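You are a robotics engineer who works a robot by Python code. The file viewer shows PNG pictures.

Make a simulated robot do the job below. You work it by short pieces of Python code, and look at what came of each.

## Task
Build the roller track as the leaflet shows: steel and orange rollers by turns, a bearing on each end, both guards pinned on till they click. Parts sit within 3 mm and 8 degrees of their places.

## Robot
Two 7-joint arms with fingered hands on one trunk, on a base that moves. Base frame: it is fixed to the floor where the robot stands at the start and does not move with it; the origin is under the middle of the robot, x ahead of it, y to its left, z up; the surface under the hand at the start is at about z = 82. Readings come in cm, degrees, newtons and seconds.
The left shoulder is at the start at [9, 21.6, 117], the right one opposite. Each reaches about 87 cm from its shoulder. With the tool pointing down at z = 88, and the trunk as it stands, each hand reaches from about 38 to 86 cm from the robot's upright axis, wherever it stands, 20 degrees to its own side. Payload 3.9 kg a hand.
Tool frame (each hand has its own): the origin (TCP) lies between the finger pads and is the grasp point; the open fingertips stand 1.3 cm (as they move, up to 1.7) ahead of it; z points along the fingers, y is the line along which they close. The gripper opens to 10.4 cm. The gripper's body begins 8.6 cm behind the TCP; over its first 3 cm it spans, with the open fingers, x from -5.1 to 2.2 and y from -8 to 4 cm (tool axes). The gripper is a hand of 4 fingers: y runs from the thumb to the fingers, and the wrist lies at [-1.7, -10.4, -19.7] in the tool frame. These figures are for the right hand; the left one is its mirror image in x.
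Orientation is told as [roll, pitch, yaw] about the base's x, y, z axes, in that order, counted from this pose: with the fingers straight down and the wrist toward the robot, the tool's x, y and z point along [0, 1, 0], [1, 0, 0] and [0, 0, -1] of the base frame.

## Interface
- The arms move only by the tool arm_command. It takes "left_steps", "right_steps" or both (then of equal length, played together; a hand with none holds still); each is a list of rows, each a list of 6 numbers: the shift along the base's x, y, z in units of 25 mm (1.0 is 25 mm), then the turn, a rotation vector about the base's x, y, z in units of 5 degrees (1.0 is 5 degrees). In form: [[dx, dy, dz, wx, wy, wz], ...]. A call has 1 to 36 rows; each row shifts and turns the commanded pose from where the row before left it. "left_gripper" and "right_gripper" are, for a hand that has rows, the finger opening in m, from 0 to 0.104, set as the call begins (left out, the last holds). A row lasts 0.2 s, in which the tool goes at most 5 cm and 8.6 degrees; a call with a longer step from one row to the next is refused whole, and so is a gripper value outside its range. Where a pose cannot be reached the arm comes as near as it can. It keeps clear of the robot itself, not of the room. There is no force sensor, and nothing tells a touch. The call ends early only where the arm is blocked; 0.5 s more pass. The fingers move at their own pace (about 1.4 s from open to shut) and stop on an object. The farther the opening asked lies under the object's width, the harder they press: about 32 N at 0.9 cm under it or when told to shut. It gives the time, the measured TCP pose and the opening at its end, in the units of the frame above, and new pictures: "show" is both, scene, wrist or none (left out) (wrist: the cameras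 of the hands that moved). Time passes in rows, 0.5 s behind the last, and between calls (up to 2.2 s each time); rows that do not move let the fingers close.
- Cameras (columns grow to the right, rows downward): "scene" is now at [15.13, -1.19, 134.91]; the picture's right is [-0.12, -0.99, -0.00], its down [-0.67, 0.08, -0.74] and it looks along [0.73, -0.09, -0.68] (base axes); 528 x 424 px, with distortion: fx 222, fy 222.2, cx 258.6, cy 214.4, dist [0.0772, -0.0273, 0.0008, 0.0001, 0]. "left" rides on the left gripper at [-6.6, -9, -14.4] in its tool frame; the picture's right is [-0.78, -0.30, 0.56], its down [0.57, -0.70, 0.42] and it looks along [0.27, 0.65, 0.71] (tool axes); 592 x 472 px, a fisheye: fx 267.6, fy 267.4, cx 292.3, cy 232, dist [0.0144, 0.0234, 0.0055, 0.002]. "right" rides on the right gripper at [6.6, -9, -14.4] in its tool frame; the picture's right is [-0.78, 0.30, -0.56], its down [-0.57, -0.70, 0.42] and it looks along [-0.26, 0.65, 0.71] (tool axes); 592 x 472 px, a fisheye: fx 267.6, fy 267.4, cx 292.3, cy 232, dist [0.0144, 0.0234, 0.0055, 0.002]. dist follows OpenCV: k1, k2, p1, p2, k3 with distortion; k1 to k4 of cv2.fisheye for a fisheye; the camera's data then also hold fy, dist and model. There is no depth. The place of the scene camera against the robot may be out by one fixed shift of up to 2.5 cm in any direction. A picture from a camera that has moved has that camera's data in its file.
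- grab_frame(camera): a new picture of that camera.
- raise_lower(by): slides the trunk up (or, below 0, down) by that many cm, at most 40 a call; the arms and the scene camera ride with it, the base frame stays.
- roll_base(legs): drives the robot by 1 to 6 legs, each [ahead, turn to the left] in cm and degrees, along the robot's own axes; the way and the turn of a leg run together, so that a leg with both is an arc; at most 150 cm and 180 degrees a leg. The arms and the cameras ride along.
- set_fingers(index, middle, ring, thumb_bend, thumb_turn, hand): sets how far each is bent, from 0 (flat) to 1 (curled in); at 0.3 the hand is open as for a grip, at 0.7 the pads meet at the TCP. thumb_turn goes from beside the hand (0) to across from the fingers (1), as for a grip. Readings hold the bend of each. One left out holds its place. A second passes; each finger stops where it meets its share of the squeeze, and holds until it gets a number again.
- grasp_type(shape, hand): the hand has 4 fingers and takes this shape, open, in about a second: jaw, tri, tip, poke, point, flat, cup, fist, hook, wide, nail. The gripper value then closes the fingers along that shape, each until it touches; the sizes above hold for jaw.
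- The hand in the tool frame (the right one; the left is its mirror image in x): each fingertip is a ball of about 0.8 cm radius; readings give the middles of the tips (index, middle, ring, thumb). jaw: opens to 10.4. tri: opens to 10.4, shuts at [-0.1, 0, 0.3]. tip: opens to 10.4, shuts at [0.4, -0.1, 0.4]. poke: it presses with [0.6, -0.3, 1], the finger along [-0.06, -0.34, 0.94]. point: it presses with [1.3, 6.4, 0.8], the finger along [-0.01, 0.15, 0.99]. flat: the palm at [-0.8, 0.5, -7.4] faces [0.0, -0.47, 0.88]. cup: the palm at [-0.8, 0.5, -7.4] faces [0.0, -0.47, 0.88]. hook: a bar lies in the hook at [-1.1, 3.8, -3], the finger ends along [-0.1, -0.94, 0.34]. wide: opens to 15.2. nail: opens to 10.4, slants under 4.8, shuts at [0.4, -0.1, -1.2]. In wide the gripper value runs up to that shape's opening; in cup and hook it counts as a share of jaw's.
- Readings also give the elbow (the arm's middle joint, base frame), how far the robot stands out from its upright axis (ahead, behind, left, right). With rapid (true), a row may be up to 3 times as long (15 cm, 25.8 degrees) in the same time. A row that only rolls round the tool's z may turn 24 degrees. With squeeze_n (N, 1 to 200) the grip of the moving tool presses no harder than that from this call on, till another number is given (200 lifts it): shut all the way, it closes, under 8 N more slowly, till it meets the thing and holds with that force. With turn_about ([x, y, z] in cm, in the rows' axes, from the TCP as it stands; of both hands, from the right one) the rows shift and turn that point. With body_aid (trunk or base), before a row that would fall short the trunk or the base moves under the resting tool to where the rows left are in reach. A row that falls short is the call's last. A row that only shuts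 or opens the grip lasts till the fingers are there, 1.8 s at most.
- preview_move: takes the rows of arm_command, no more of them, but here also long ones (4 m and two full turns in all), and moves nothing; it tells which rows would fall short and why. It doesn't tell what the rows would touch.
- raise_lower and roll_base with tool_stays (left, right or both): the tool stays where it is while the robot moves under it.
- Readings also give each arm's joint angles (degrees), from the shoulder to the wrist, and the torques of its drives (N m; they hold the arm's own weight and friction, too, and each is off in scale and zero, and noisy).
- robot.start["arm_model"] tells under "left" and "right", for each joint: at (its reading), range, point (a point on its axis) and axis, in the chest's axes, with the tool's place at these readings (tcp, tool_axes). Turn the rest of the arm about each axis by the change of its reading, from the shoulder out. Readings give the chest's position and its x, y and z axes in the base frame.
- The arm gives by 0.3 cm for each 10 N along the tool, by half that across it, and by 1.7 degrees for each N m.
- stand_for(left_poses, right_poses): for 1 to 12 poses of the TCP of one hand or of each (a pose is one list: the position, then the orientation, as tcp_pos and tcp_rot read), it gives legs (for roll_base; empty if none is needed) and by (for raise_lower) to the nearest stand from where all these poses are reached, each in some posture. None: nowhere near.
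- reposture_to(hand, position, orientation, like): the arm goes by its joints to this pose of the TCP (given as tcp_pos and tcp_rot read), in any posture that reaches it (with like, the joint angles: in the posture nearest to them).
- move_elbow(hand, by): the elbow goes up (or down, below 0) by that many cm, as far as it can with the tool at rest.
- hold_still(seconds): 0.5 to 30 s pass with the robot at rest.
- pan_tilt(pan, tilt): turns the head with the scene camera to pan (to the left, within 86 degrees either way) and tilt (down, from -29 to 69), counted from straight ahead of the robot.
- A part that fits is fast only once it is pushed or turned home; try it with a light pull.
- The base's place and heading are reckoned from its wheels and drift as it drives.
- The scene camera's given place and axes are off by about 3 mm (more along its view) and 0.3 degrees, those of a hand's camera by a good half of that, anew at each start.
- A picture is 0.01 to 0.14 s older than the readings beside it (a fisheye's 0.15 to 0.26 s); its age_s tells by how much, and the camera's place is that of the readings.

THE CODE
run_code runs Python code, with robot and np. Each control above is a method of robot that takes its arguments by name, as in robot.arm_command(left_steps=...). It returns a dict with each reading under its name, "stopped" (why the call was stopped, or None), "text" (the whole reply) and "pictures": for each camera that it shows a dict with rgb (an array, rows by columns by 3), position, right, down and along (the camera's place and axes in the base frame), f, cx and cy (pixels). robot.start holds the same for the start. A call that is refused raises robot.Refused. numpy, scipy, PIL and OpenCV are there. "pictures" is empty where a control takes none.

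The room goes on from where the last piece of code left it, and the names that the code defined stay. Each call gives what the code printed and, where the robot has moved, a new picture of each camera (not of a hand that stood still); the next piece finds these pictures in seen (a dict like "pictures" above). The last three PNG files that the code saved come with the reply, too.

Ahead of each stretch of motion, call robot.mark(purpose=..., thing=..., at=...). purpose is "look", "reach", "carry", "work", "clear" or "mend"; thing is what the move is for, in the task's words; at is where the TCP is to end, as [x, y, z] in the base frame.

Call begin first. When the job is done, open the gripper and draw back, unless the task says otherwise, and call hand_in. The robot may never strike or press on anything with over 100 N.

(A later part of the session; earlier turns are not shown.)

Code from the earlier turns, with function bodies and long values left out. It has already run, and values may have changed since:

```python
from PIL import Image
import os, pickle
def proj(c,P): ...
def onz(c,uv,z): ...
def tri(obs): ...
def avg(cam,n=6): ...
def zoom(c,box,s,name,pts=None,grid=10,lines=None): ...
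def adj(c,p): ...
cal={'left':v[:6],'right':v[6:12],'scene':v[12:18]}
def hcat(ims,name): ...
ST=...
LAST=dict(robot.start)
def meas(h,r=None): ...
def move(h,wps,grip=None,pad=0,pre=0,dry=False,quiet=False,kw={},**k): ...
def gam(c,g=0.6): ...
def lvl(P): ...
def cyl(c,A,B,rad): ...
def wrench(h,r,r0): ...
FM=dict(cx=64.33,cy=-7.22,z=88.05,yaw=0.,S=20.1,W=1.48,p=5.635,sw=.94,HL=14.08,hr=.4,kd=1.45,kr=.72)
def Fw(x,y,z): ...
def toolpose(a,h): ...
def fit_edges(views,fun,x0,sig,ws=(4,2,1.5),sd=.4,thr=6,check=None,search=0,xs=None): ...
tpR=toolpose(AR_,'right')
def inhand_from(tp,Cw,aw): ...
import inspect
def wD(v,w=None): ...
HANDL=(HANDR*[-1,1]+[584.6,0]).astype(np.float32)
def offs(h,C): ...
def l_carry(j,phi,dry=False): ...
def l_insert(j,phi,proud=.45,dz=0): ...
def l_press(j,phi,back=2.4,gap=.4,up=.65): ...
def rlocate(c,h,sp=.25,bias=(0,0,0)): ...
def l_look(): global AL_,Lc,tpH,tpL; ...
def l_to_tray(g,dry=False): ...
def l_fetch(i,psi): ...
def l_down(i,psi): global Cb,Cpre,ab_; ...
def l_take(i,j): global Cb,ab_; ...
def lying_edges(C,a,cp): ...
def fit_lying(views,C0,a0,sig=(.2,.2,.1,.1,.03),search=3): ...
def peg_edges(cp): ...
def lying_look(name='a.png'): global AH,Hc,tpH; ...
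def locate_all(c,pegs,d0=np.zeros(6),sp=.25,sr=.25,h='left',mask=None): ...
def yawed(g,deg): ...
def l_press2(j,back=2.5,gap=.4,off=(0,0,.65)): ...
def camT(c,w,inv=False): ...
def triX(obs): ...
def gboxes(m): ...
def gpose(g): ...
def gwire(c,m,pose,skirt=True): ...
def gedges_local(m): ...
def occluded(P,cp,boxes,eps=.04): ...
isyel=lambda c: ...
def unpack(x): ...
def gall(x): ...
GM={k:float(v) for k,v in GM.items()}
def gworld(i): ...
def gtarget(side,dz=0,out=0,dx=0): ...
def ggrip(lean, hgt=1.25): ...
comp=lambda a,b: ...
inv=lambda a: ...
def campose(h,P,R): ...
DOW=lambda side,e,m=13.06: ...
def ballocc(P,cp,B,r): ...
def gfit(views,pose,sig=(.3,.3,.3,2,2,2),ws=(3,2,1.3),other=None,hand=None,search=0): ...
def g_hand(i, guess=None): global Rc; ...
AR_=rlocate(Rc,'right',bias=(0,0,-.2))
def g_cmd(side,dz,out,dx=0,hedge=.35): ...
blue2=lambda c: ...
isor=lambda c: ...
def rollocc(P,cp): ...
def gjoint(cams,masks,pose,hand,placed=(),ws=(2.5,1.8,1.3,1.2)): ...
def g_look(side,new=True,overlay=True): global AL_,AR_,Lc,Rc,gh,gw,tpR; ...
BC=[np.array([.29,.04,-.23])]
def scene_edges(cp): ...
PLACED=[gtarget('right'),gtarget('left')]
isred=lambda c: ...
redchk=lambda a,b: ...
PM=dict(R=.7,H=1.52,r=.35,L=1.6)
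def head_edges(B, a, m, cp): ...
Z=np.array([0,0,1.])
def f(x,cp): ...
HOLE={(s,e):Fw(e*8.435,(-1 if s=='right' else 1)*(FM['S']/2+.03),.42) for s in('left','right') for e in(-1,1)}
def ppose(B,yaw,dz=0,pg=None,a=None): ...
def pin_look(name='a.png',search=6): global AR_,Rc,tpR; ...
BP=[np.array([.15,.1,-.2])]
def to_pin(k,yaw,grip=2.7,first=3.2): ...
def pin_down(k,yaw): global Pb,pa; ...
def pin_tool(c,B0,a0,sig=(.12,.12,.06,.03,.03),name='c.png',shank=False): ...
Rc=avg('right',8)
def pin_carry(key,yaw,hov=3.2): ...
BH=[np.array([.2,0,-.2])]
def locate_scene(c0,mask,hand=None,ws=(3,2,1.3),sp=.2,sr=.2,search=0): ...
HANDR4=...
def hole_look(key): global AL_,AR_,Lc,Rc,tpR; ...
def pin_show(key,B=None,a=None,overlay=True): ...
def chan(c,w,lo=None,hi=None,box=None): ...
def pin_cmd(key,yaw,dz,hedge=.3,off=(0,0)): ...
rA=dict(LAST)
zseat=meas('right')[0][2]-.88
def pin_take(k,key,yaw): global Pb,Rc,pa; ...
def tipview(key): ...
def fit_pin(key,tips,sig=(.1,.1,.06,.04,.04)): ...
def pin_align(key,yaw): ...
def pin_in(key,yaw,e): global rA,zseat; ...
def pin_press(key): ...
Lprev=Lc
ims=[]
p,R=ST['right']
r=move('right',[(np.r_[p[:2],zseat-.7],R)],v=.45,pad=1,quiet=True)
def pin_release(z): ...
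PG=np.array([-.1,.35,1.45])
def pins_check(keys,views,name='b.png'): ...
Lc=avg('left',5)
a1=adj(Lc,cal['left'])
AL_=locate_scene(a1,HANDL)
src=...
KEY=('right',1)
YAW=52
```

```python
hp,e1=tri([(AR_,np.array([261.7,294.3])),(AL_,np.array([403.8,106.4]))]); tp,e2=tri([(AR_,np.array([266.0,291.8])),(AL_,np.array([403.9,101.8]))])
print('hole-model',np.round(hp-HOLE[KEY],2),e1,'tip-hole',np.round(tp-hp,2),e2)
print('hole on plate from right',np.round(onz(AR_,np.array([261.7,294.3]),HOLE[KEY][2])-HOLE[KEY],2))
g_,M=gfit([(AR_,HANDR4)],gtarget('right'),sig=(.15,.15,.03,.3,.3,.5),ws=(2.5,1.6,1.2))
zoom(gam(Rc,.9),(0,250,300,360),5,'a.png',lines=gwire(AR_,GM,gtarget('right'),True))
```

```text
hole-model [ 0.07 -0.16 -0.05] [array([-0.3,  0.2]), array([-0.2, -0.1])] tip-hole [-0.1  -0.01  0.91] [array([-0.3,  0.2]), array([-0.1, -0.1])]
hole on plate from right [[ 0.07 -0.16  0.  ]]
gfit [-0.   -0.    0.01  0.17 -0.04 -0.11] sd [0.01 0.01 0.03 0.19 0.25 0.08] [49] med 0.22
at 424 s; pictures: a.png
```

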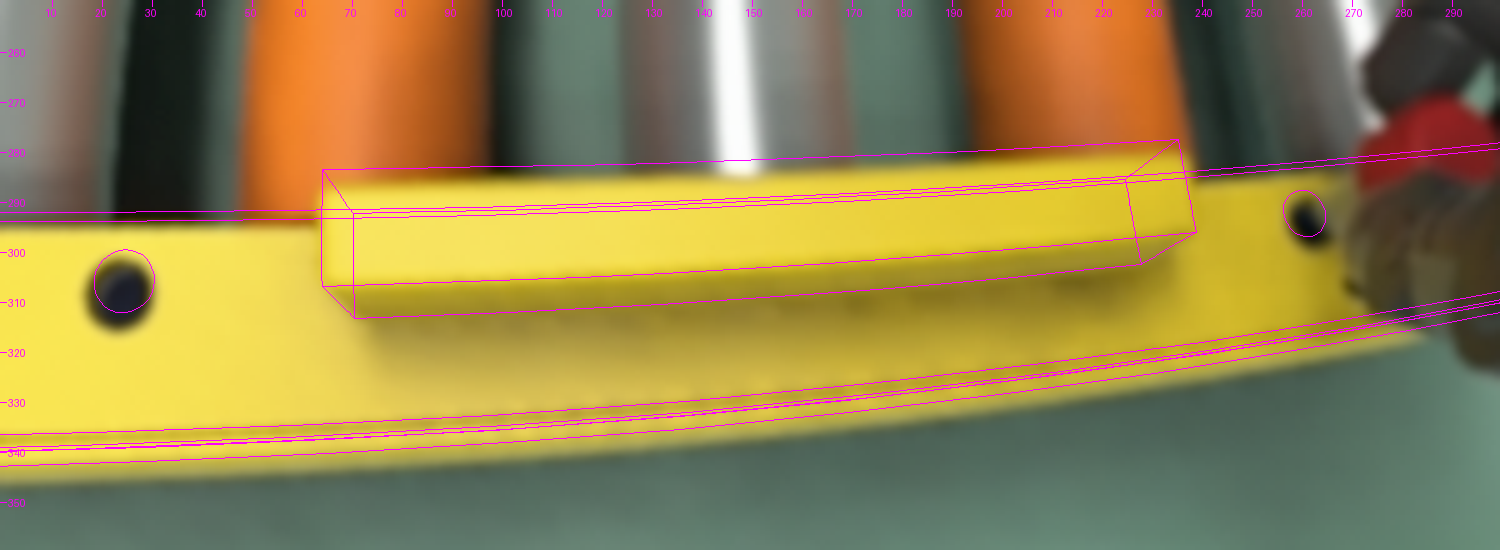

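```python
PLACED[0]=gtarget('right',0,.14)
for e_ in(-1,1): HOLE[('right',e_)]=Fw(e_*8.435,-(FM['S']/2+.14),.42)
AR_=locate_scene(AR_,HANDR4,ws=(3,2.5,2,1.3)); AL_=locate_scene(AL_,HANDL,tpR); tpR=toolpose(AR_,'right'); BC[0]=AR_['position']-adj(Rc,cal['right'])['position']
hp,e1=tri([(AR_,np.array([261.7,294.3])),(AL_,np.array([403.8,106.4]))]); tp,e2=tri([(AR_,np.array([266.0,291.8])),(AL_,np.array([403.9,101.8]))])
print('hole-model',np.round(hp-HOLE[KEY],2),'tip-hole',np.round(tp-hp,2),'near hole',np.round(onz(AR_,np.array([23.3,308.6]),HOLE[KEY][2])-HOLE[('right',-1)],2))
HOLE[KEY][:2]=onz(AR_,np.array([261.7,294.3]),HOLE[KEY][2])[0][:2]
Bw,aw,L_=fit_pin(KEY,[np.array([266.0,291.8]),np.array([403.9,101.8])]); Pb,pa=inhand_from(tpR,Bw,aw); print(np.round(Pb,2),np.round(pa,3)); pin_show(KEY)
e=pin_align(KEY,YAW); print(e)
```

```text
scene fit [-0.05  0.01  0.1  -0.08  0.04 -0.1 ] n 212 med 0.2
scene fit [-0.05  0.08  0.02 -0.13 -0.11  0.09] n 290 med 0.22
hole-model [ 0.01 -0.    0.03] tip-hole [-0.1  -0.02  0.9 ] near hole [[-0.03  0.03  0.  ]]
L 1.88 [13, 10]
[-0.01  0.26  1.32] [-0.006  0.003 -1.   ]
underside - hole [-0.05 -0.03  2.74] tip - hole [-0.07 -0.02  0.78] tilt [ 0.6 -0.3]
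right t 425.9 tcp [ 72.11 -17.73  92.27] [-0.6, -0.1, 52.1] err [-0.06 -0.03 -0.02] [-0.16 -0.03  0.04] w 0.68 stopped None
scene fit [-0.15  0.09 -0.16  0.18  0.11 -0.18] n 199 med 0.19
scene fit [-0.11  0.05  0.02 -0.12 -0.01 -0.15] n 297 med 0.21
true-read [ 0.33 -0.09 -0.2 ] true-cmd [ 0.27 -0.12 -0.21]
underside - hole [-0.01 -0.03  2.22] tip - hole [-0.01 -0.04  0.26] tilt [0.1 0.2]
[-0.01302754 -0.03545928  0.25757881]
at 426 s; pictures: scene, right, a.png, c.png
```

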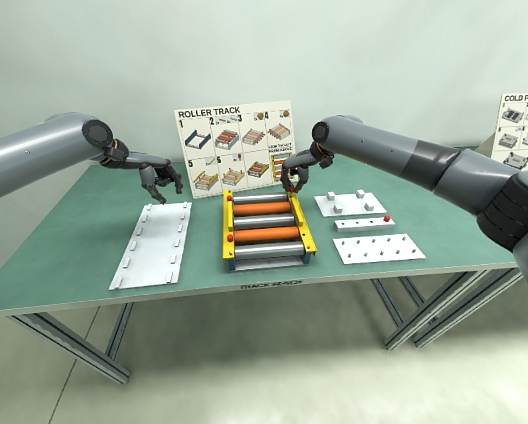

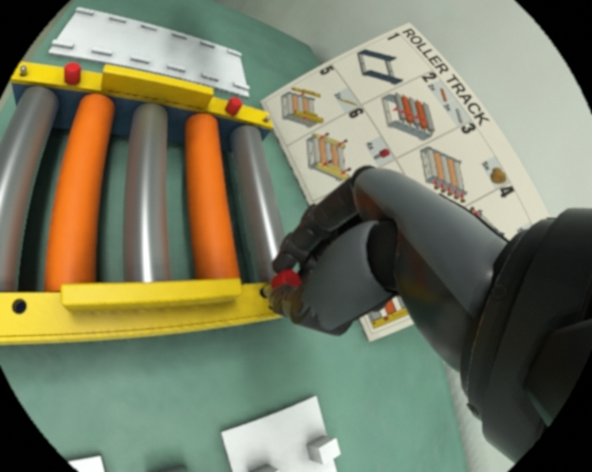

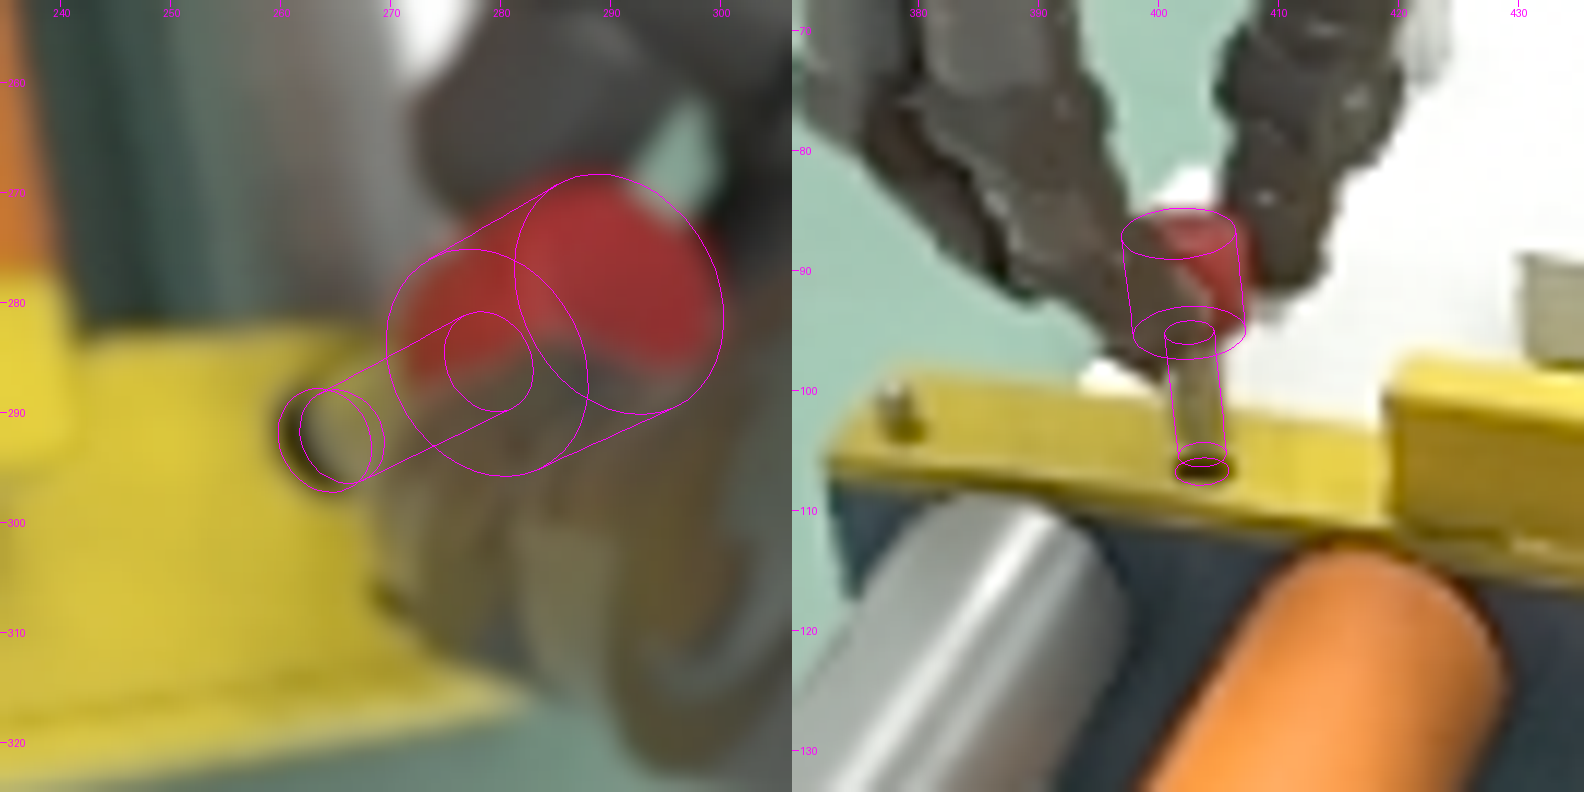

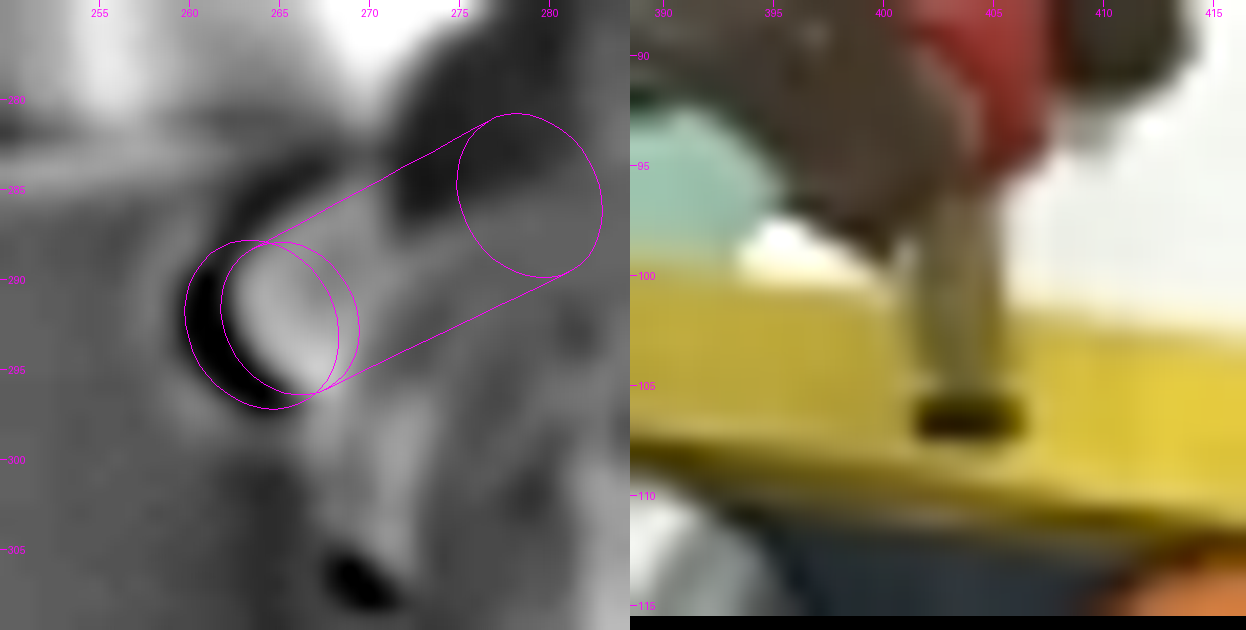

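```python
def pin_press(key,pull=.6):
    global zd
    p,R=ST['right']; r=move('right',[(np.r_[p[:2],zseat-.95],R)],v=.3,pad=2,quiet=True); zd=meas('right')[0][2]-zseat; print('press: read',round(zd,2),wrench('right',r,rA)[0],r['right_fingertips'][3])
    hole_look(key); pin_show(key); L1=Lc; und=(tpR[0]+tpR[1]@Pb-HOLE[key])[2]
    if zd>.2 or und>.25: print('NOT HOME'); return False
    p,R=ST['right']; r=move('right',[(np.r_[p[:2],zseat+zd+pull],R)],v=.4,pad=2,quiet=True); print('pull: read',round(meas('right')[0][2]-zseat,2),wrench('right',r,rA)[0])
    hole_look(key); pin_show(key); cx,cy=proj(AL_,HOLE[key])[0].astype(int); ims=[]
    for c in(L1,Lc): zoom(gam(c,.8),(cx-16,cy-20,cx+16,cy+12),18,'b.png',grid=5); ims.append(Image.open('b.png').copy())
    hcat(ims,'c.png'); os.remove('b.png')
if pin_in(KEY,YAW,e+[0,-.05,0]): pin_press(KEY,.62)
```

```text
right t 427.8 tcp [ 72.06 -17.67  91.21] [-0.7, -0.2, 52.0] err [-0.11 -0.02  0.29] [-0.14 -0.17 -0.06] w 0.66 stopped None
in: cmd 0.95 read 1.24 [6.5 1.2 3.2]
press: read 0.15 [ 4.1 -1.6 14.9] [-0.04, -1.22, 0.14]
scene fit [-0.1   0.09 -0.07  0.23 -0.03 -0.3 ] n 175 med 0.26
scene fit [-0.09 -0.07  0.05  0.14  0.01 -0.18] n 282 med 0.23
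true-read [ 0.17 -0.17 -0.17] true-cmd [ 0.23 -0.19  0.93]
underside - hole [-0.02 -0.05  0.09] tip - hole [ 0.   -0.06 -1.87] tilt [-0.7  0.3]
pull: read 0.51 [ 4.2  1.3 -9. ]
scene fit [ 0.12  0.05  0.15  0.17  0.22 -0.2 ] n 182 med 0.26
scene fit [-0.2   0.06  0.05  0.03 -0.07 -0.13] n 285 med 0.19
true-read [ 0.13 -0.38 -0.17] true-cmd [ 0.3  -0.38 -0.43]
underside - hole [ 0.02 -0.23  0.45] tip - hole [ 0.01 -0.24 -1.51] tilt [0.2 0.2]
at 432 s; pictures: scene, right, a.png, c.png
```

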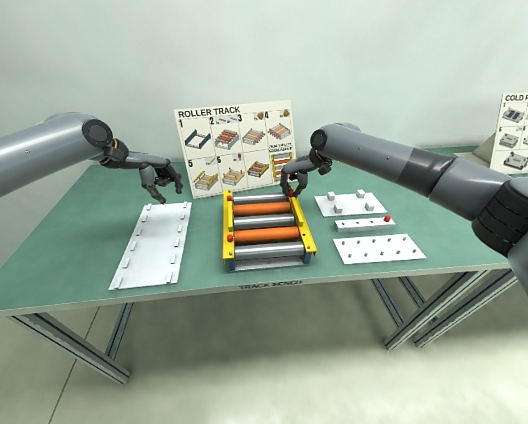

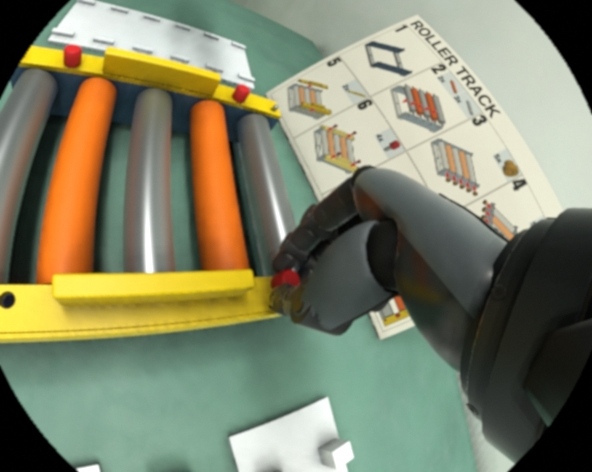

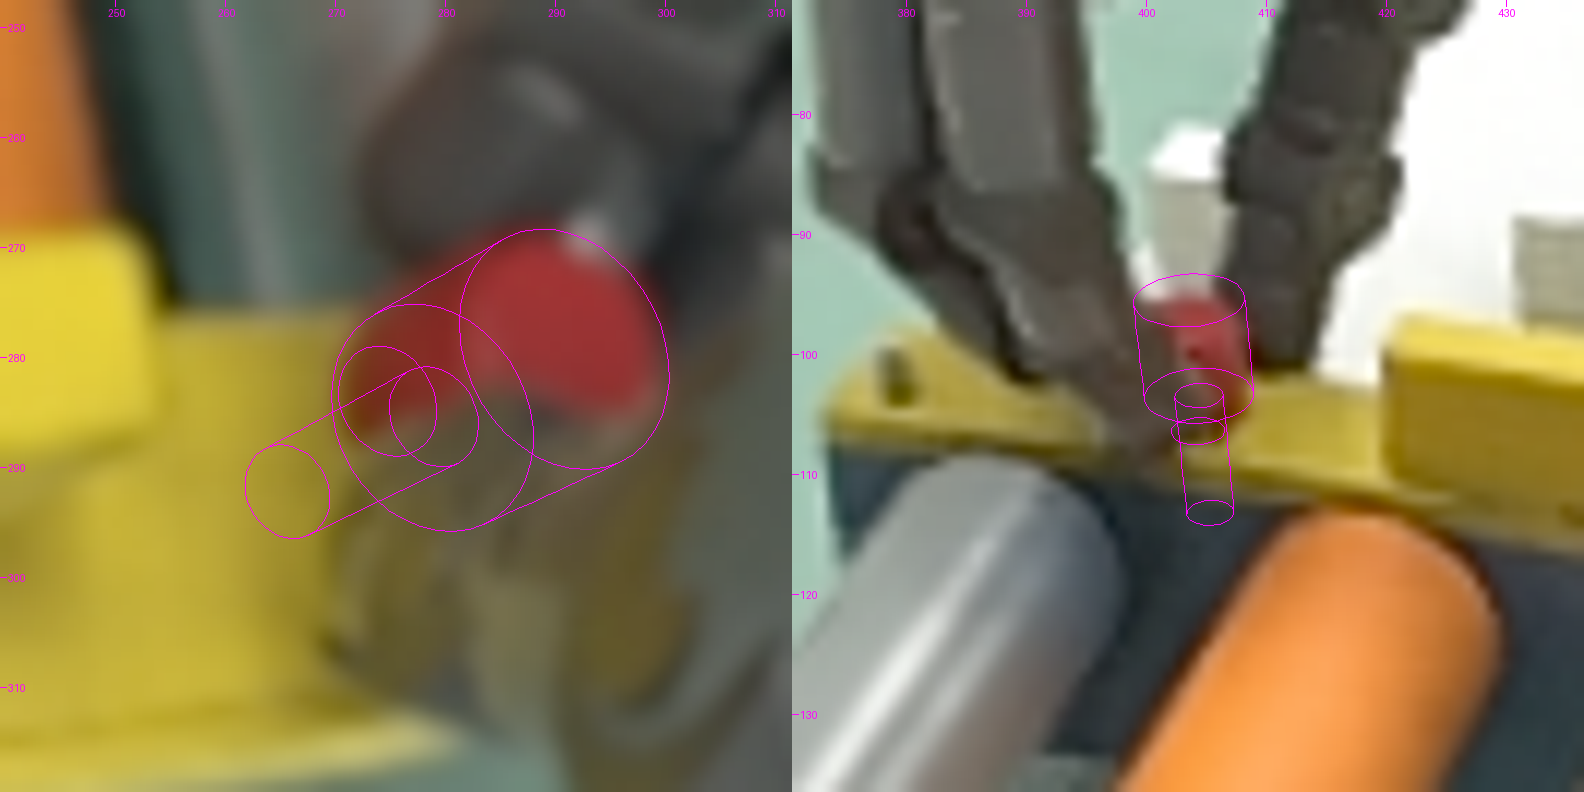

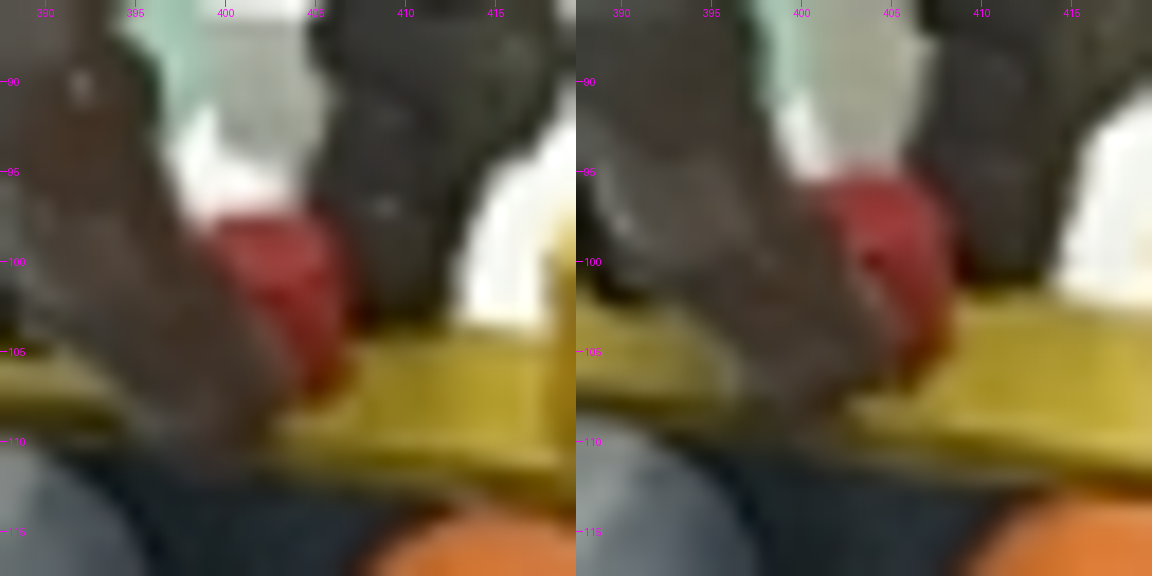

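```python
import inspect
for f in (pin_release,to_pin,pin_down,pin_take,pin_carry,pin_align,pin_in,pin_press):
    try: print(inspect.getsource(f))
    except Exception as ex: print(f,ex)
p,R=ST['right']
robot.mark(purpose='work',thing='third pin (press home after the light pull)',at=[float(p[0]),float(p[1]),float(zseat)])
r=move('right',[(np.r_[p[:2],zseat-.85],R)],v=.45,pad=1)
print(zseat, meas('right') if callable(meas) else None)
print(wrench('right',LAST,rA) if not callable(LAST) else None)
```

```text
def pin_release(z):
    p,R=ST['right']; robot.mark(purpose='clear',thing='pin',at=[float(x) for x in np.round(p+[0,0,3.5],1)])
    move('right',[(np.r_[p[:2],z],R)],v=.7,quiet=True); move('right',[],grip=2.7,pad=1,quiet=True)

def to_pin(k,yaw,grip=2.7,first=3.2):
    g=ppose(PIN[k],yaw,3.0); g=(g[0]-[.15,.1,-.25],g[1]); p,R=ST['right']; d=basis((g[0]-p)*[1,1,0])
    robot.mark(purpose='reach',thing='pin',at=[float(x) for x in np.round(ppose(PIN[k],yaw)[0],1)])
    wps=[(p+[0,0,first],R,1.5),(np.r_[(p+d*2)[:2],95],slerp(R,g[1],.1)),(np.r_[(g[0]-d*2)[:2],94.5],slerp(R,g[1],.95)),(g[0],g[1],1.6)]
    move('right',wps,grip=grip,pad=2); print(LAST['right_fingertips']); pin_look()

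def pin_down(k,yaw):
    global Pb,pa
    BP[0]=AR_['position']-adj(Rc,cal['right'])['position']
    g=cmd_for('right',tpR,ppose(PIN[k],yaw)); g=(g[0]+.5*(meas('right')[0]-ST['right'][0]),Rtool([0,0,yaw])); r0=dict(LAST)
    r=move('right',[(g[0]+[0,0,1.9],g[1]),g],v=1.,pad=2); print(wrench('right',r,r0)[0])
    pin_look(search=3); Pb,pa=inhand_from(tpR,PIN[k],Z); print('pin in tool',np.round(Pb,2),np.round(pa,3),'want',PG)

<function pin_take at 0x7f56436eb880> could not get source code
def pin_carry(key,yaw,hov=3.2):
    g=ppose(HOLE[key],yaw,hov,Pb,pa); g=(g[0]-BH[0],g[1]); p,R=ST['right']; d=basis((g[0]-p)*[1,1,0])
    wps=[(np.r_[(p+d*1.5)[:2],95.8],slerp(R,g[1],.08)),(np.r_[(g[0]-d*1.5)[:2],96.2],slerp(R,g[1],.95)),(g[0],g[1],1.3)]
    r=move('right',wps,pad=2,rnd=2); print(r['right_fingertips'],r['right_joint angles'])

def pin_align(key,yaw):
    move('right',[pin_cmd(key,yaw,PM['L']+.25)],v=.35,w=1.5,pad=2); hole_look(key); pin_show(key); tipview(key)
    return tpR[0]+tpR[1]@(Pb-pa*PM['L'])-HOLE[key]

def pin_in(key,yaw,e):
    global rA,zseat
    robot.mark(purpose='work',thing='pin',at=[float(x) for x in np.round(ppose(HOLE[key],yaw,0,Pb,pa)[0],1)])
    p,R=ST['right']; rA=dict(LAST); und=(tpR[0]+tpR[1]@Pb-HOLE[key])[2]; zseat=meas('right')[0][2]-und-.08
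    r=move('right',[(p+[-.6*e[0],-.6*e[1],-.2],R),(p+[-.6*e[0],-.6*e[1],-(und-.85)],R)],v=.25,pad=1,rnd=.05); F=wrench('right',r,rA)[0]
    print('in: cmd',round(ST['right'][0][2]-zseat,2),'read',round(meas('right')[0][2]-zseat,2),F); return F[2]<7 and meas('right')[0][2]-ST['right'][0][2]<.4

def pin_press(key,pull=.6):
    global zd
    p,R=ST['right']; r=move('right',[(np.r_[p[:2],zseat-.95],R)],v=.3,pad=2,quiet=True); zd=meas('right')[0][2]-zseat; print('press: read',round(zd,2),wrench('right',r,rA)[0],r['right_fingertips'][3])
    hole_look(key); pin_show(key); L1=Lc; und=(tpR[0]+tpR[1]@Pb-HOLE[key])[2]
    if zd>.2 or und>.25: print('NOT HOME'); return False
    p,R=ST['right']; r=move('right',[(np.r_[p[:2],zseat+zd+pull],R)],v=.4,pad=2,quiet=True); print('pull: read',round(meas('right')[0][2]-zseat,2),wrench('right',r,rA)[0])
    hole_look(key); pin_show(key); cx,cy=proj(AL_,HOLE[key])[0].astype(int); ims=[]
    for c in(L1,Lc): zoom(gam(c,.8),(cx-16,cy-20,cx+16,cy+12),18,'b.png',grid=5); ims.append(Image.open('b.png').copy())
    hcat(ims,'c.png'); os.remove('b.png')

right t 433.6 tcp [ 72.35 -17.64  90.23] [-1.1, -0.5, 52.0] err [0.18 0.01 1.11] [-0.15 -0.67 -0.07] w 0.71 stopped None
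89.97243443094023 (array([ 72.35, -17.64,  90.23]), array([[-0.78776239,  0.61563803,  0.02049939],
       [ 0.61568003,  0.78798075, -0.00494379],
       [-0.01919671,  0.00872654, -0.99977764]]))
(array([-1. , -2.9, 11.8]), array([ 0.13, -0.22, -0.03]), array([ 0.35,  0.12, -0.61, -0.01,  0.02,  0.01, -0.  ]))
at 434 s; pictures: scene, right
```

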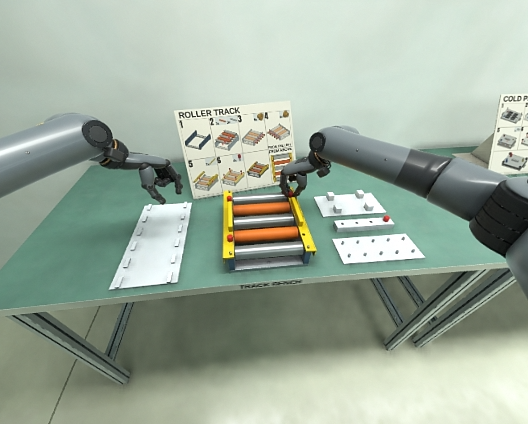

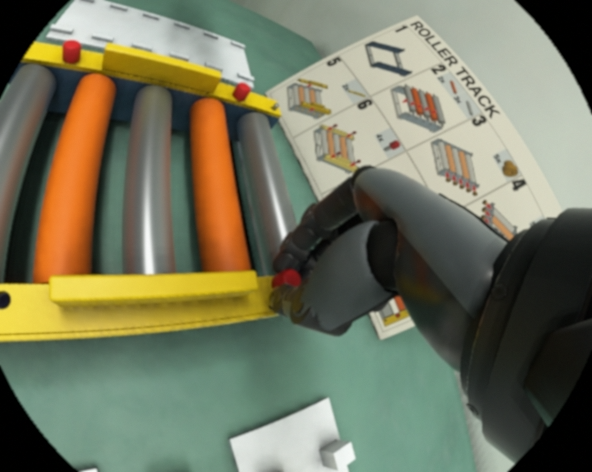

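```python
print(KEY)
hole_look(KEY); pin_show(KEY); print((tpR[0]+tpR[1]@Pb-HOLE[KEY]))
cx,cy=proj(AL_,HOLE[KEY])[0].astype(int)
zoom(gam(Lc,.8),(cx-16,cy-20,cx+16,cy+12),18,'b.png',grid=5)
```

```text
('right', 1)
scene fit [-0.09 -0.13 -0.13  0.1   0.02 -0.29] n 169 med 0.24
scene fit [-0.09  0.02  0.03  0.26  0.03 -0.23] n 277 med 0.21
true-read [ 0.1  -0.17 -0.33] true-cmd [ 0.28 -0.17  0.77]
underside - hole [ 0.02 -0.02  0.04] tip - hole [ 0.05 -0.02 -1.92] tilt [-0.7  0.1]
[ 0.02485201 -0.01776815  0.04380311]
at 434 s; pictures: a.png, b.png
```

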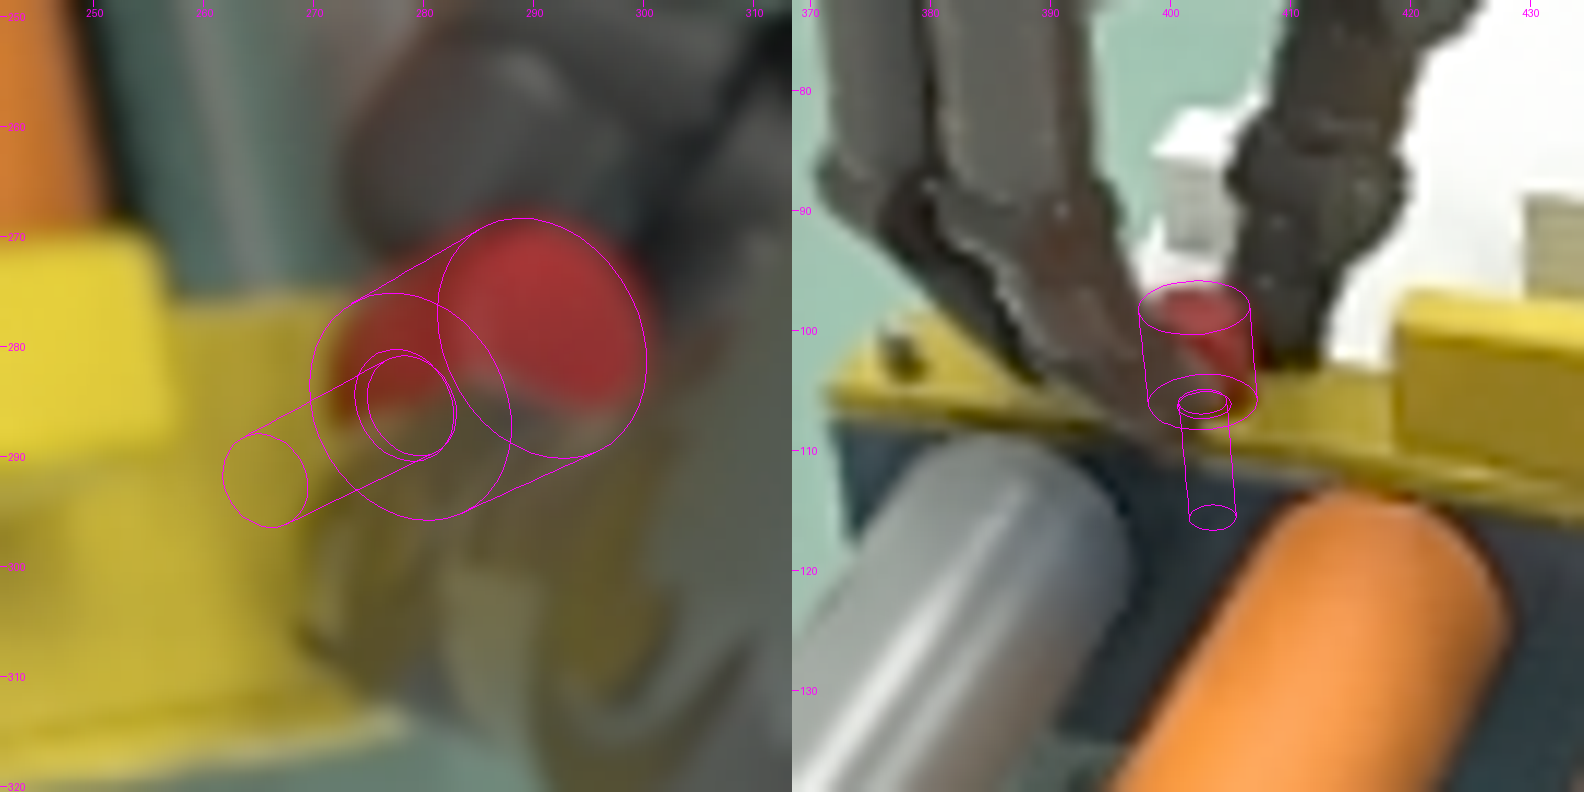

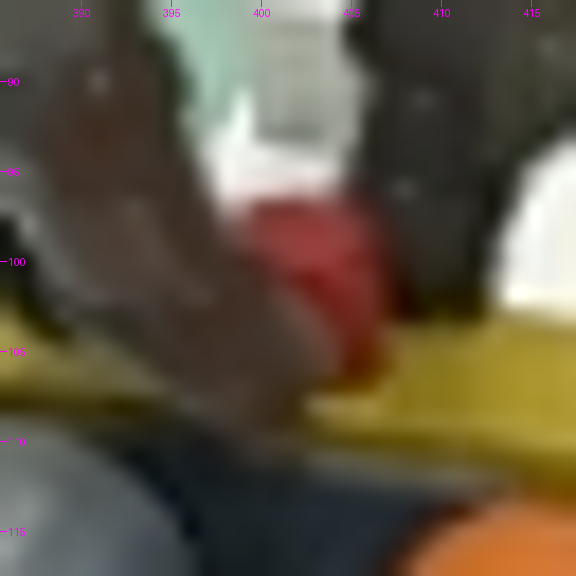

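```python
pin_release(zseat+.15)
BP[0]=np.array([.05,-.1,-.1]); to_pin(3,50,None)
Lc=avg('left',6); a1=adj(Lc,cal['left']); a1['position']=a1['position']+[-.05,.1,.07]; AL_=locate_scene(a1,HANDL)
pins_check([('left',-1),('left',1),('right',1)],[(AL_,None)],'c.png')
```

```text
right t 439.7 tcp [ 62.45 -46.83  88.71] [-0.3, -0.1, 50.1] err [ 0.02 -0.02 -0.06] [-0.12 -0.29  0.1 ] w 2.61 stopped None
[[0.88, 1.99, 0.38], [-1.07, 1.99, 0.39], [-3.03, -0.68, -5.4], [-0.05, -2.11, 0.27]]
pins (15, 0.3) [ 0.   -0.12 -0.11 -0.03  0.02 -0.01] [0.06 0.06 0.13 0.14 0.14 0.15] true-read [-0.04 -0.25  0.  ] true-cmd [-0.02 -0.27 -0.05]
scene fit [-0.15  0.02  0.16 -0.   -0.   -0.2 ] n 284 med 0.2
('left', -1) underside over guard [ 0.01  0.   -0.04] 0.05 (9, 0.13)
('left', 1) underside over guard [ 0.01  0.01 -0.04] 0.05 (10, 0.17)
('right', 1) underside over guard [0.01 0.   0.1 ] 0.04 (14, 0.09)
at 440 s; pictures: scene, right, a.png, c.png
```

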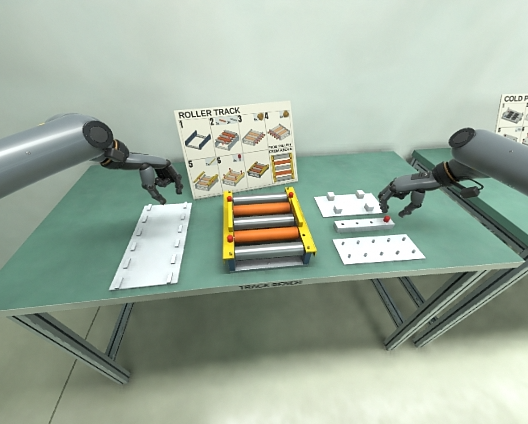

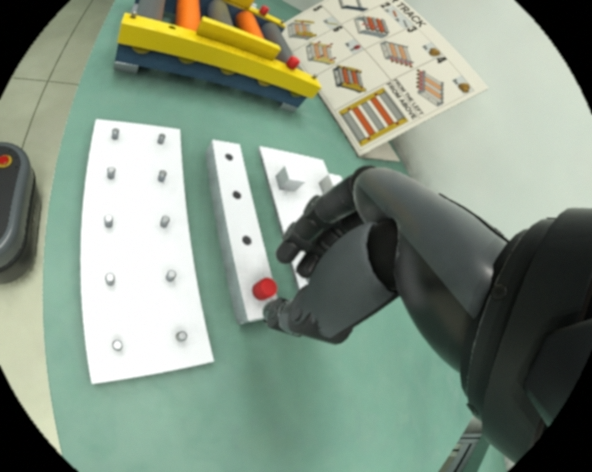

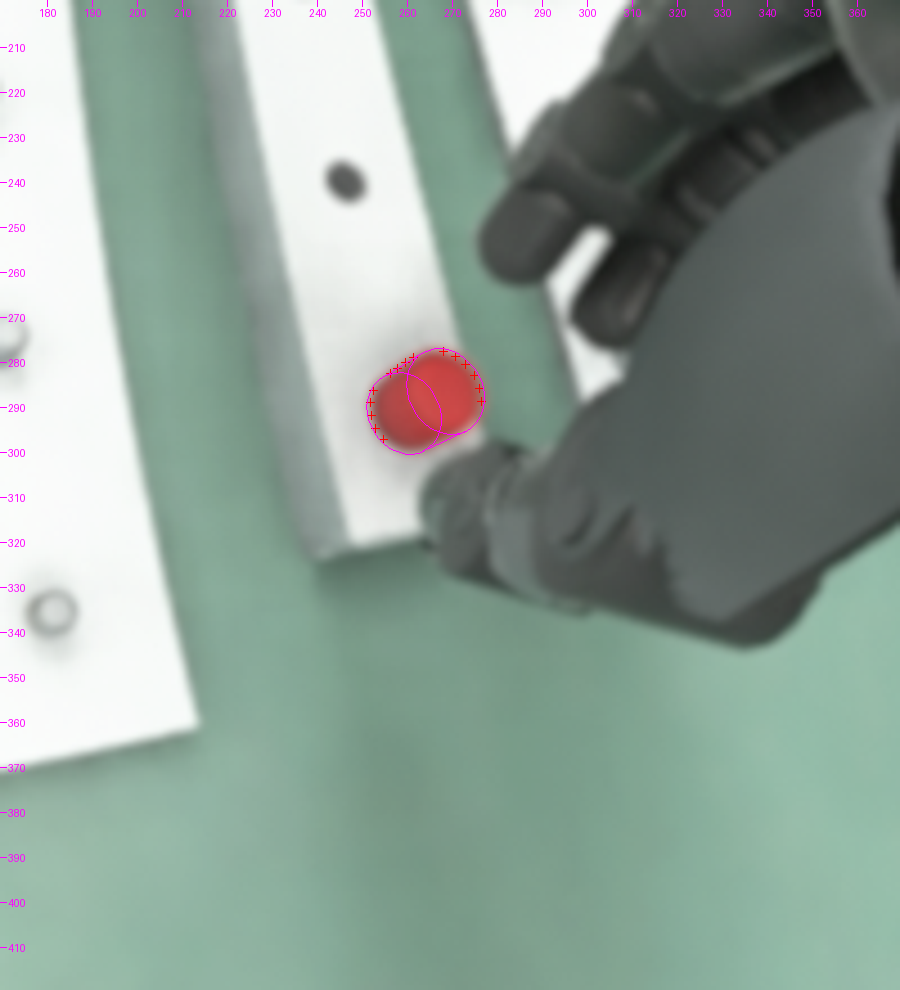

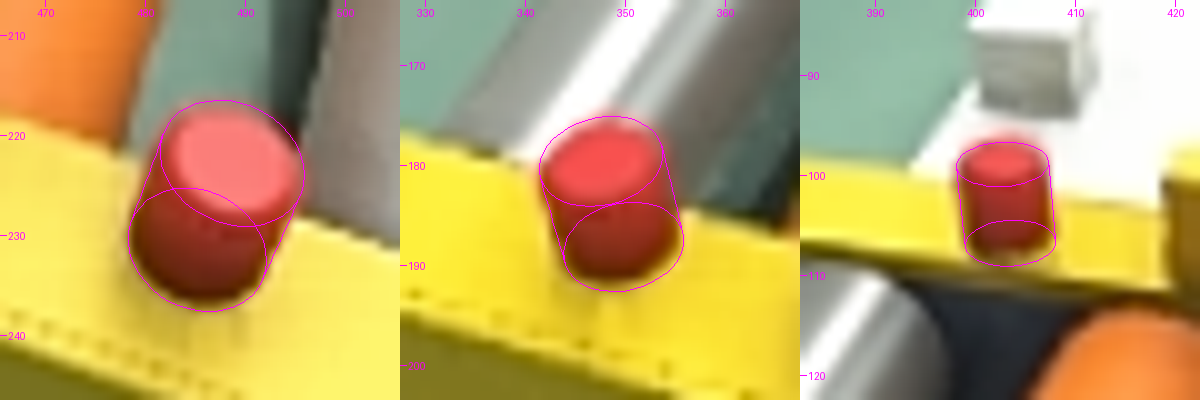

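```python
a0=dict(AR_)
try:
    A2=locate_scene(a0,HANDR4,search=4)
    pins_check([('right',1),('left',1)],[(A2,None)],'c.png')
    cx,cy=proj(A2,HOLE[('right',1)]+[0,0,.7])[0].astype(int); zoom(gam(A2,.9),(cx-25,cy-20,cx+25,cy+20),18,'b.png')
except Exception as ex: print(ex)
```

```text
scene fit [ 0.12  0.26  0.13  0.06 -0.03 -0.17] n 207 med 0.3
('right', 1) underside over guard [ 0.03 -0.02  0.09] 0.03 (13, 0.24)
('left', 1) underside over guard [ 0.01 -0.   -0.01] 0.04 (15, 0.35)
at 440 s; pictures: c.png, b.png
```

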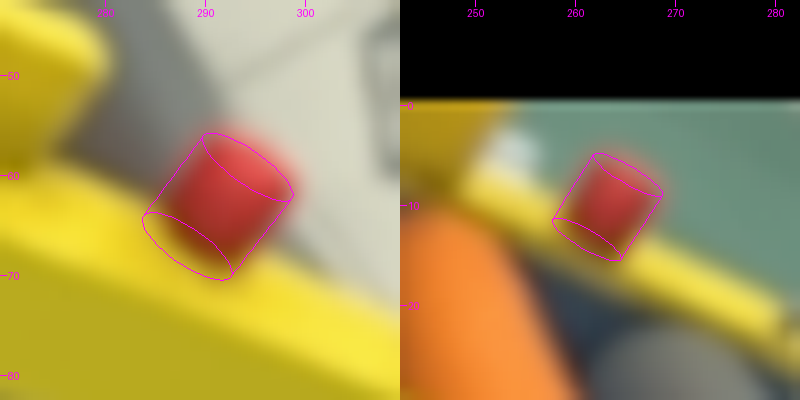

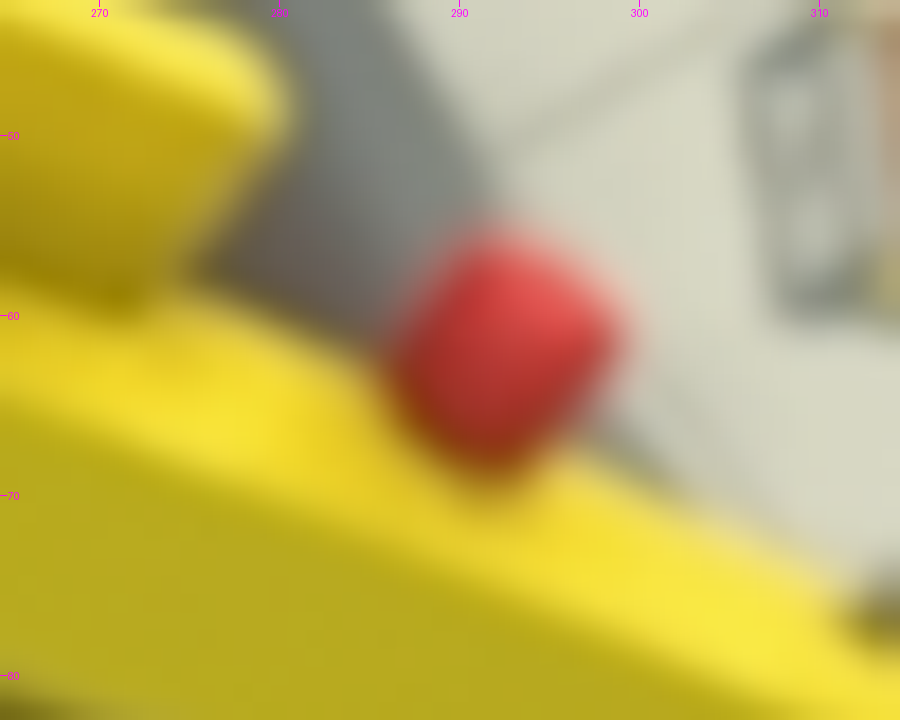

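```python
print(PG)
PG=np.array([-.1,.35,1.52])
pin_down(3,50)
```

```text
[-0.1   0.35  1.45]
right t 441.4 tcp [ 62.65 -46.36  85.56] [-0.3, -0.1, 50.1] err [ 0.04  0.09 -0.05] [-0.12 -0.29  0.1 ] w 2.61 stopped None
[ 0.3  0.  -0.3]
pins (11, 0.18) [-0.09  0.08 -0.06  0.03  0.03 -0.  ] [0.05 0.05 0.14 0.14 0.14 0.15] true-read [ 0.01 -0.3   0.01] true-cmd [ 0.05 -0.21 -0.04]
pin in tool [-0.06  0.27  1.51] [-0.006 -0.001 -1.   ] want [-0.1   0.35  1.52]
at 441 s; pictures: scene, right, a.png
```

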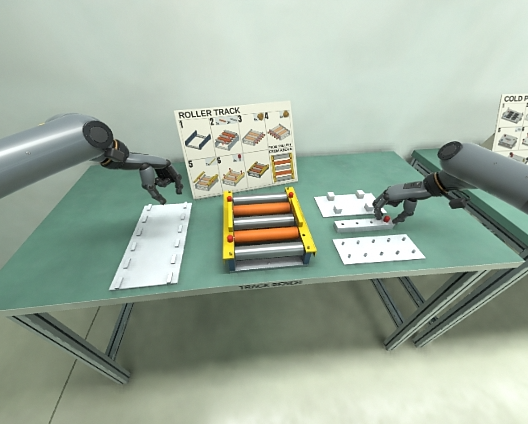

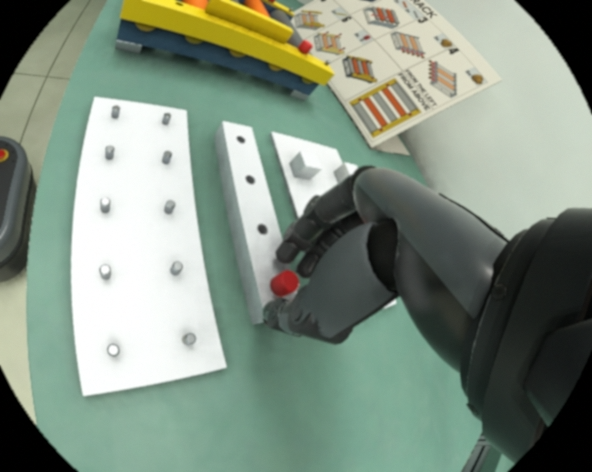

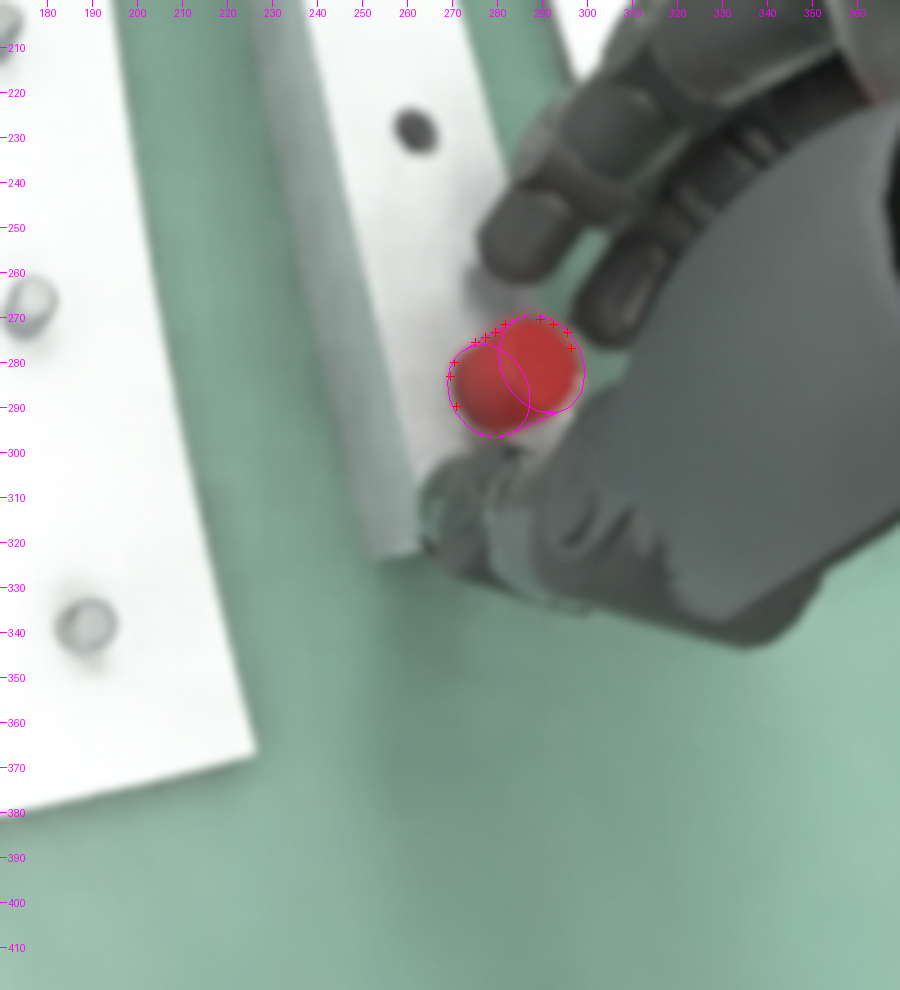

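```python
KEY=('right',-1); YAW=68
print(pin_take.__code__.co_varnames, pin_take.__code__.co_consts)
pin_take(3,KEY,YAW)
```

```text
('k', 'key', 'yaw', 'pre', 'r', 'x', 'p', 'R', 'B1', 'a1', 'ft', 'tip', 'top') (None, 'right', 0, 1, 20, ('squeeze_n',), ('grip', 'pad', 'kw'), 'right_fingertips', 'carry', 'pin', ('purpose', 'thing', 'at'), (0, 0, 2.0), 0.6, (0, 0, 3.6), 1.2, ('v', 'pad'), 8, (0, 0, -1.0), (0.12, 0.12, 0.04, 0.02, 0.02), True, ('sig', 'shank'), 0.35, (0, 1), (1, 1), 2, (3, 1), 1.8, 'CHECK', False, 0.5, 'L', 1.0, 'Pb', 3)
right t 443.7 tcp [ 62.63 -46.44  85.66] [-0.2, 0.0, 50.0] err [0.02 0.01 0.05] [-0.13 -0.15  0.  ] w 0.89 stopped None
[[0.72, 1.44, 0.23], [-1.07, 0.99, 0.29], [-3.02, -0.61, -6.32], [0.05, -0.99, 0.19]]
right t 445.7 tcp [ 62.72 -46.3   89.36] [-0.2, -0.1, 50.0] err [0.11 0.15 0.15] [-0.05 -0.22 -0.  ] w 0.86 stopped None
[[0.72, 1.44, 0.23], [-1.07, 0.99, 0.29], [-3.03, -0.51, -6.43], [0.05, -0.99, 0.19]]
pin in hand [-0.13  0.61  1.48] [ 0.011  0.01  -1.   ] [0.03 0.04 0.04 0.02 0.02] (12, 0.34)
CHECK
at 446 s; pictures: scene, right, c.png
```

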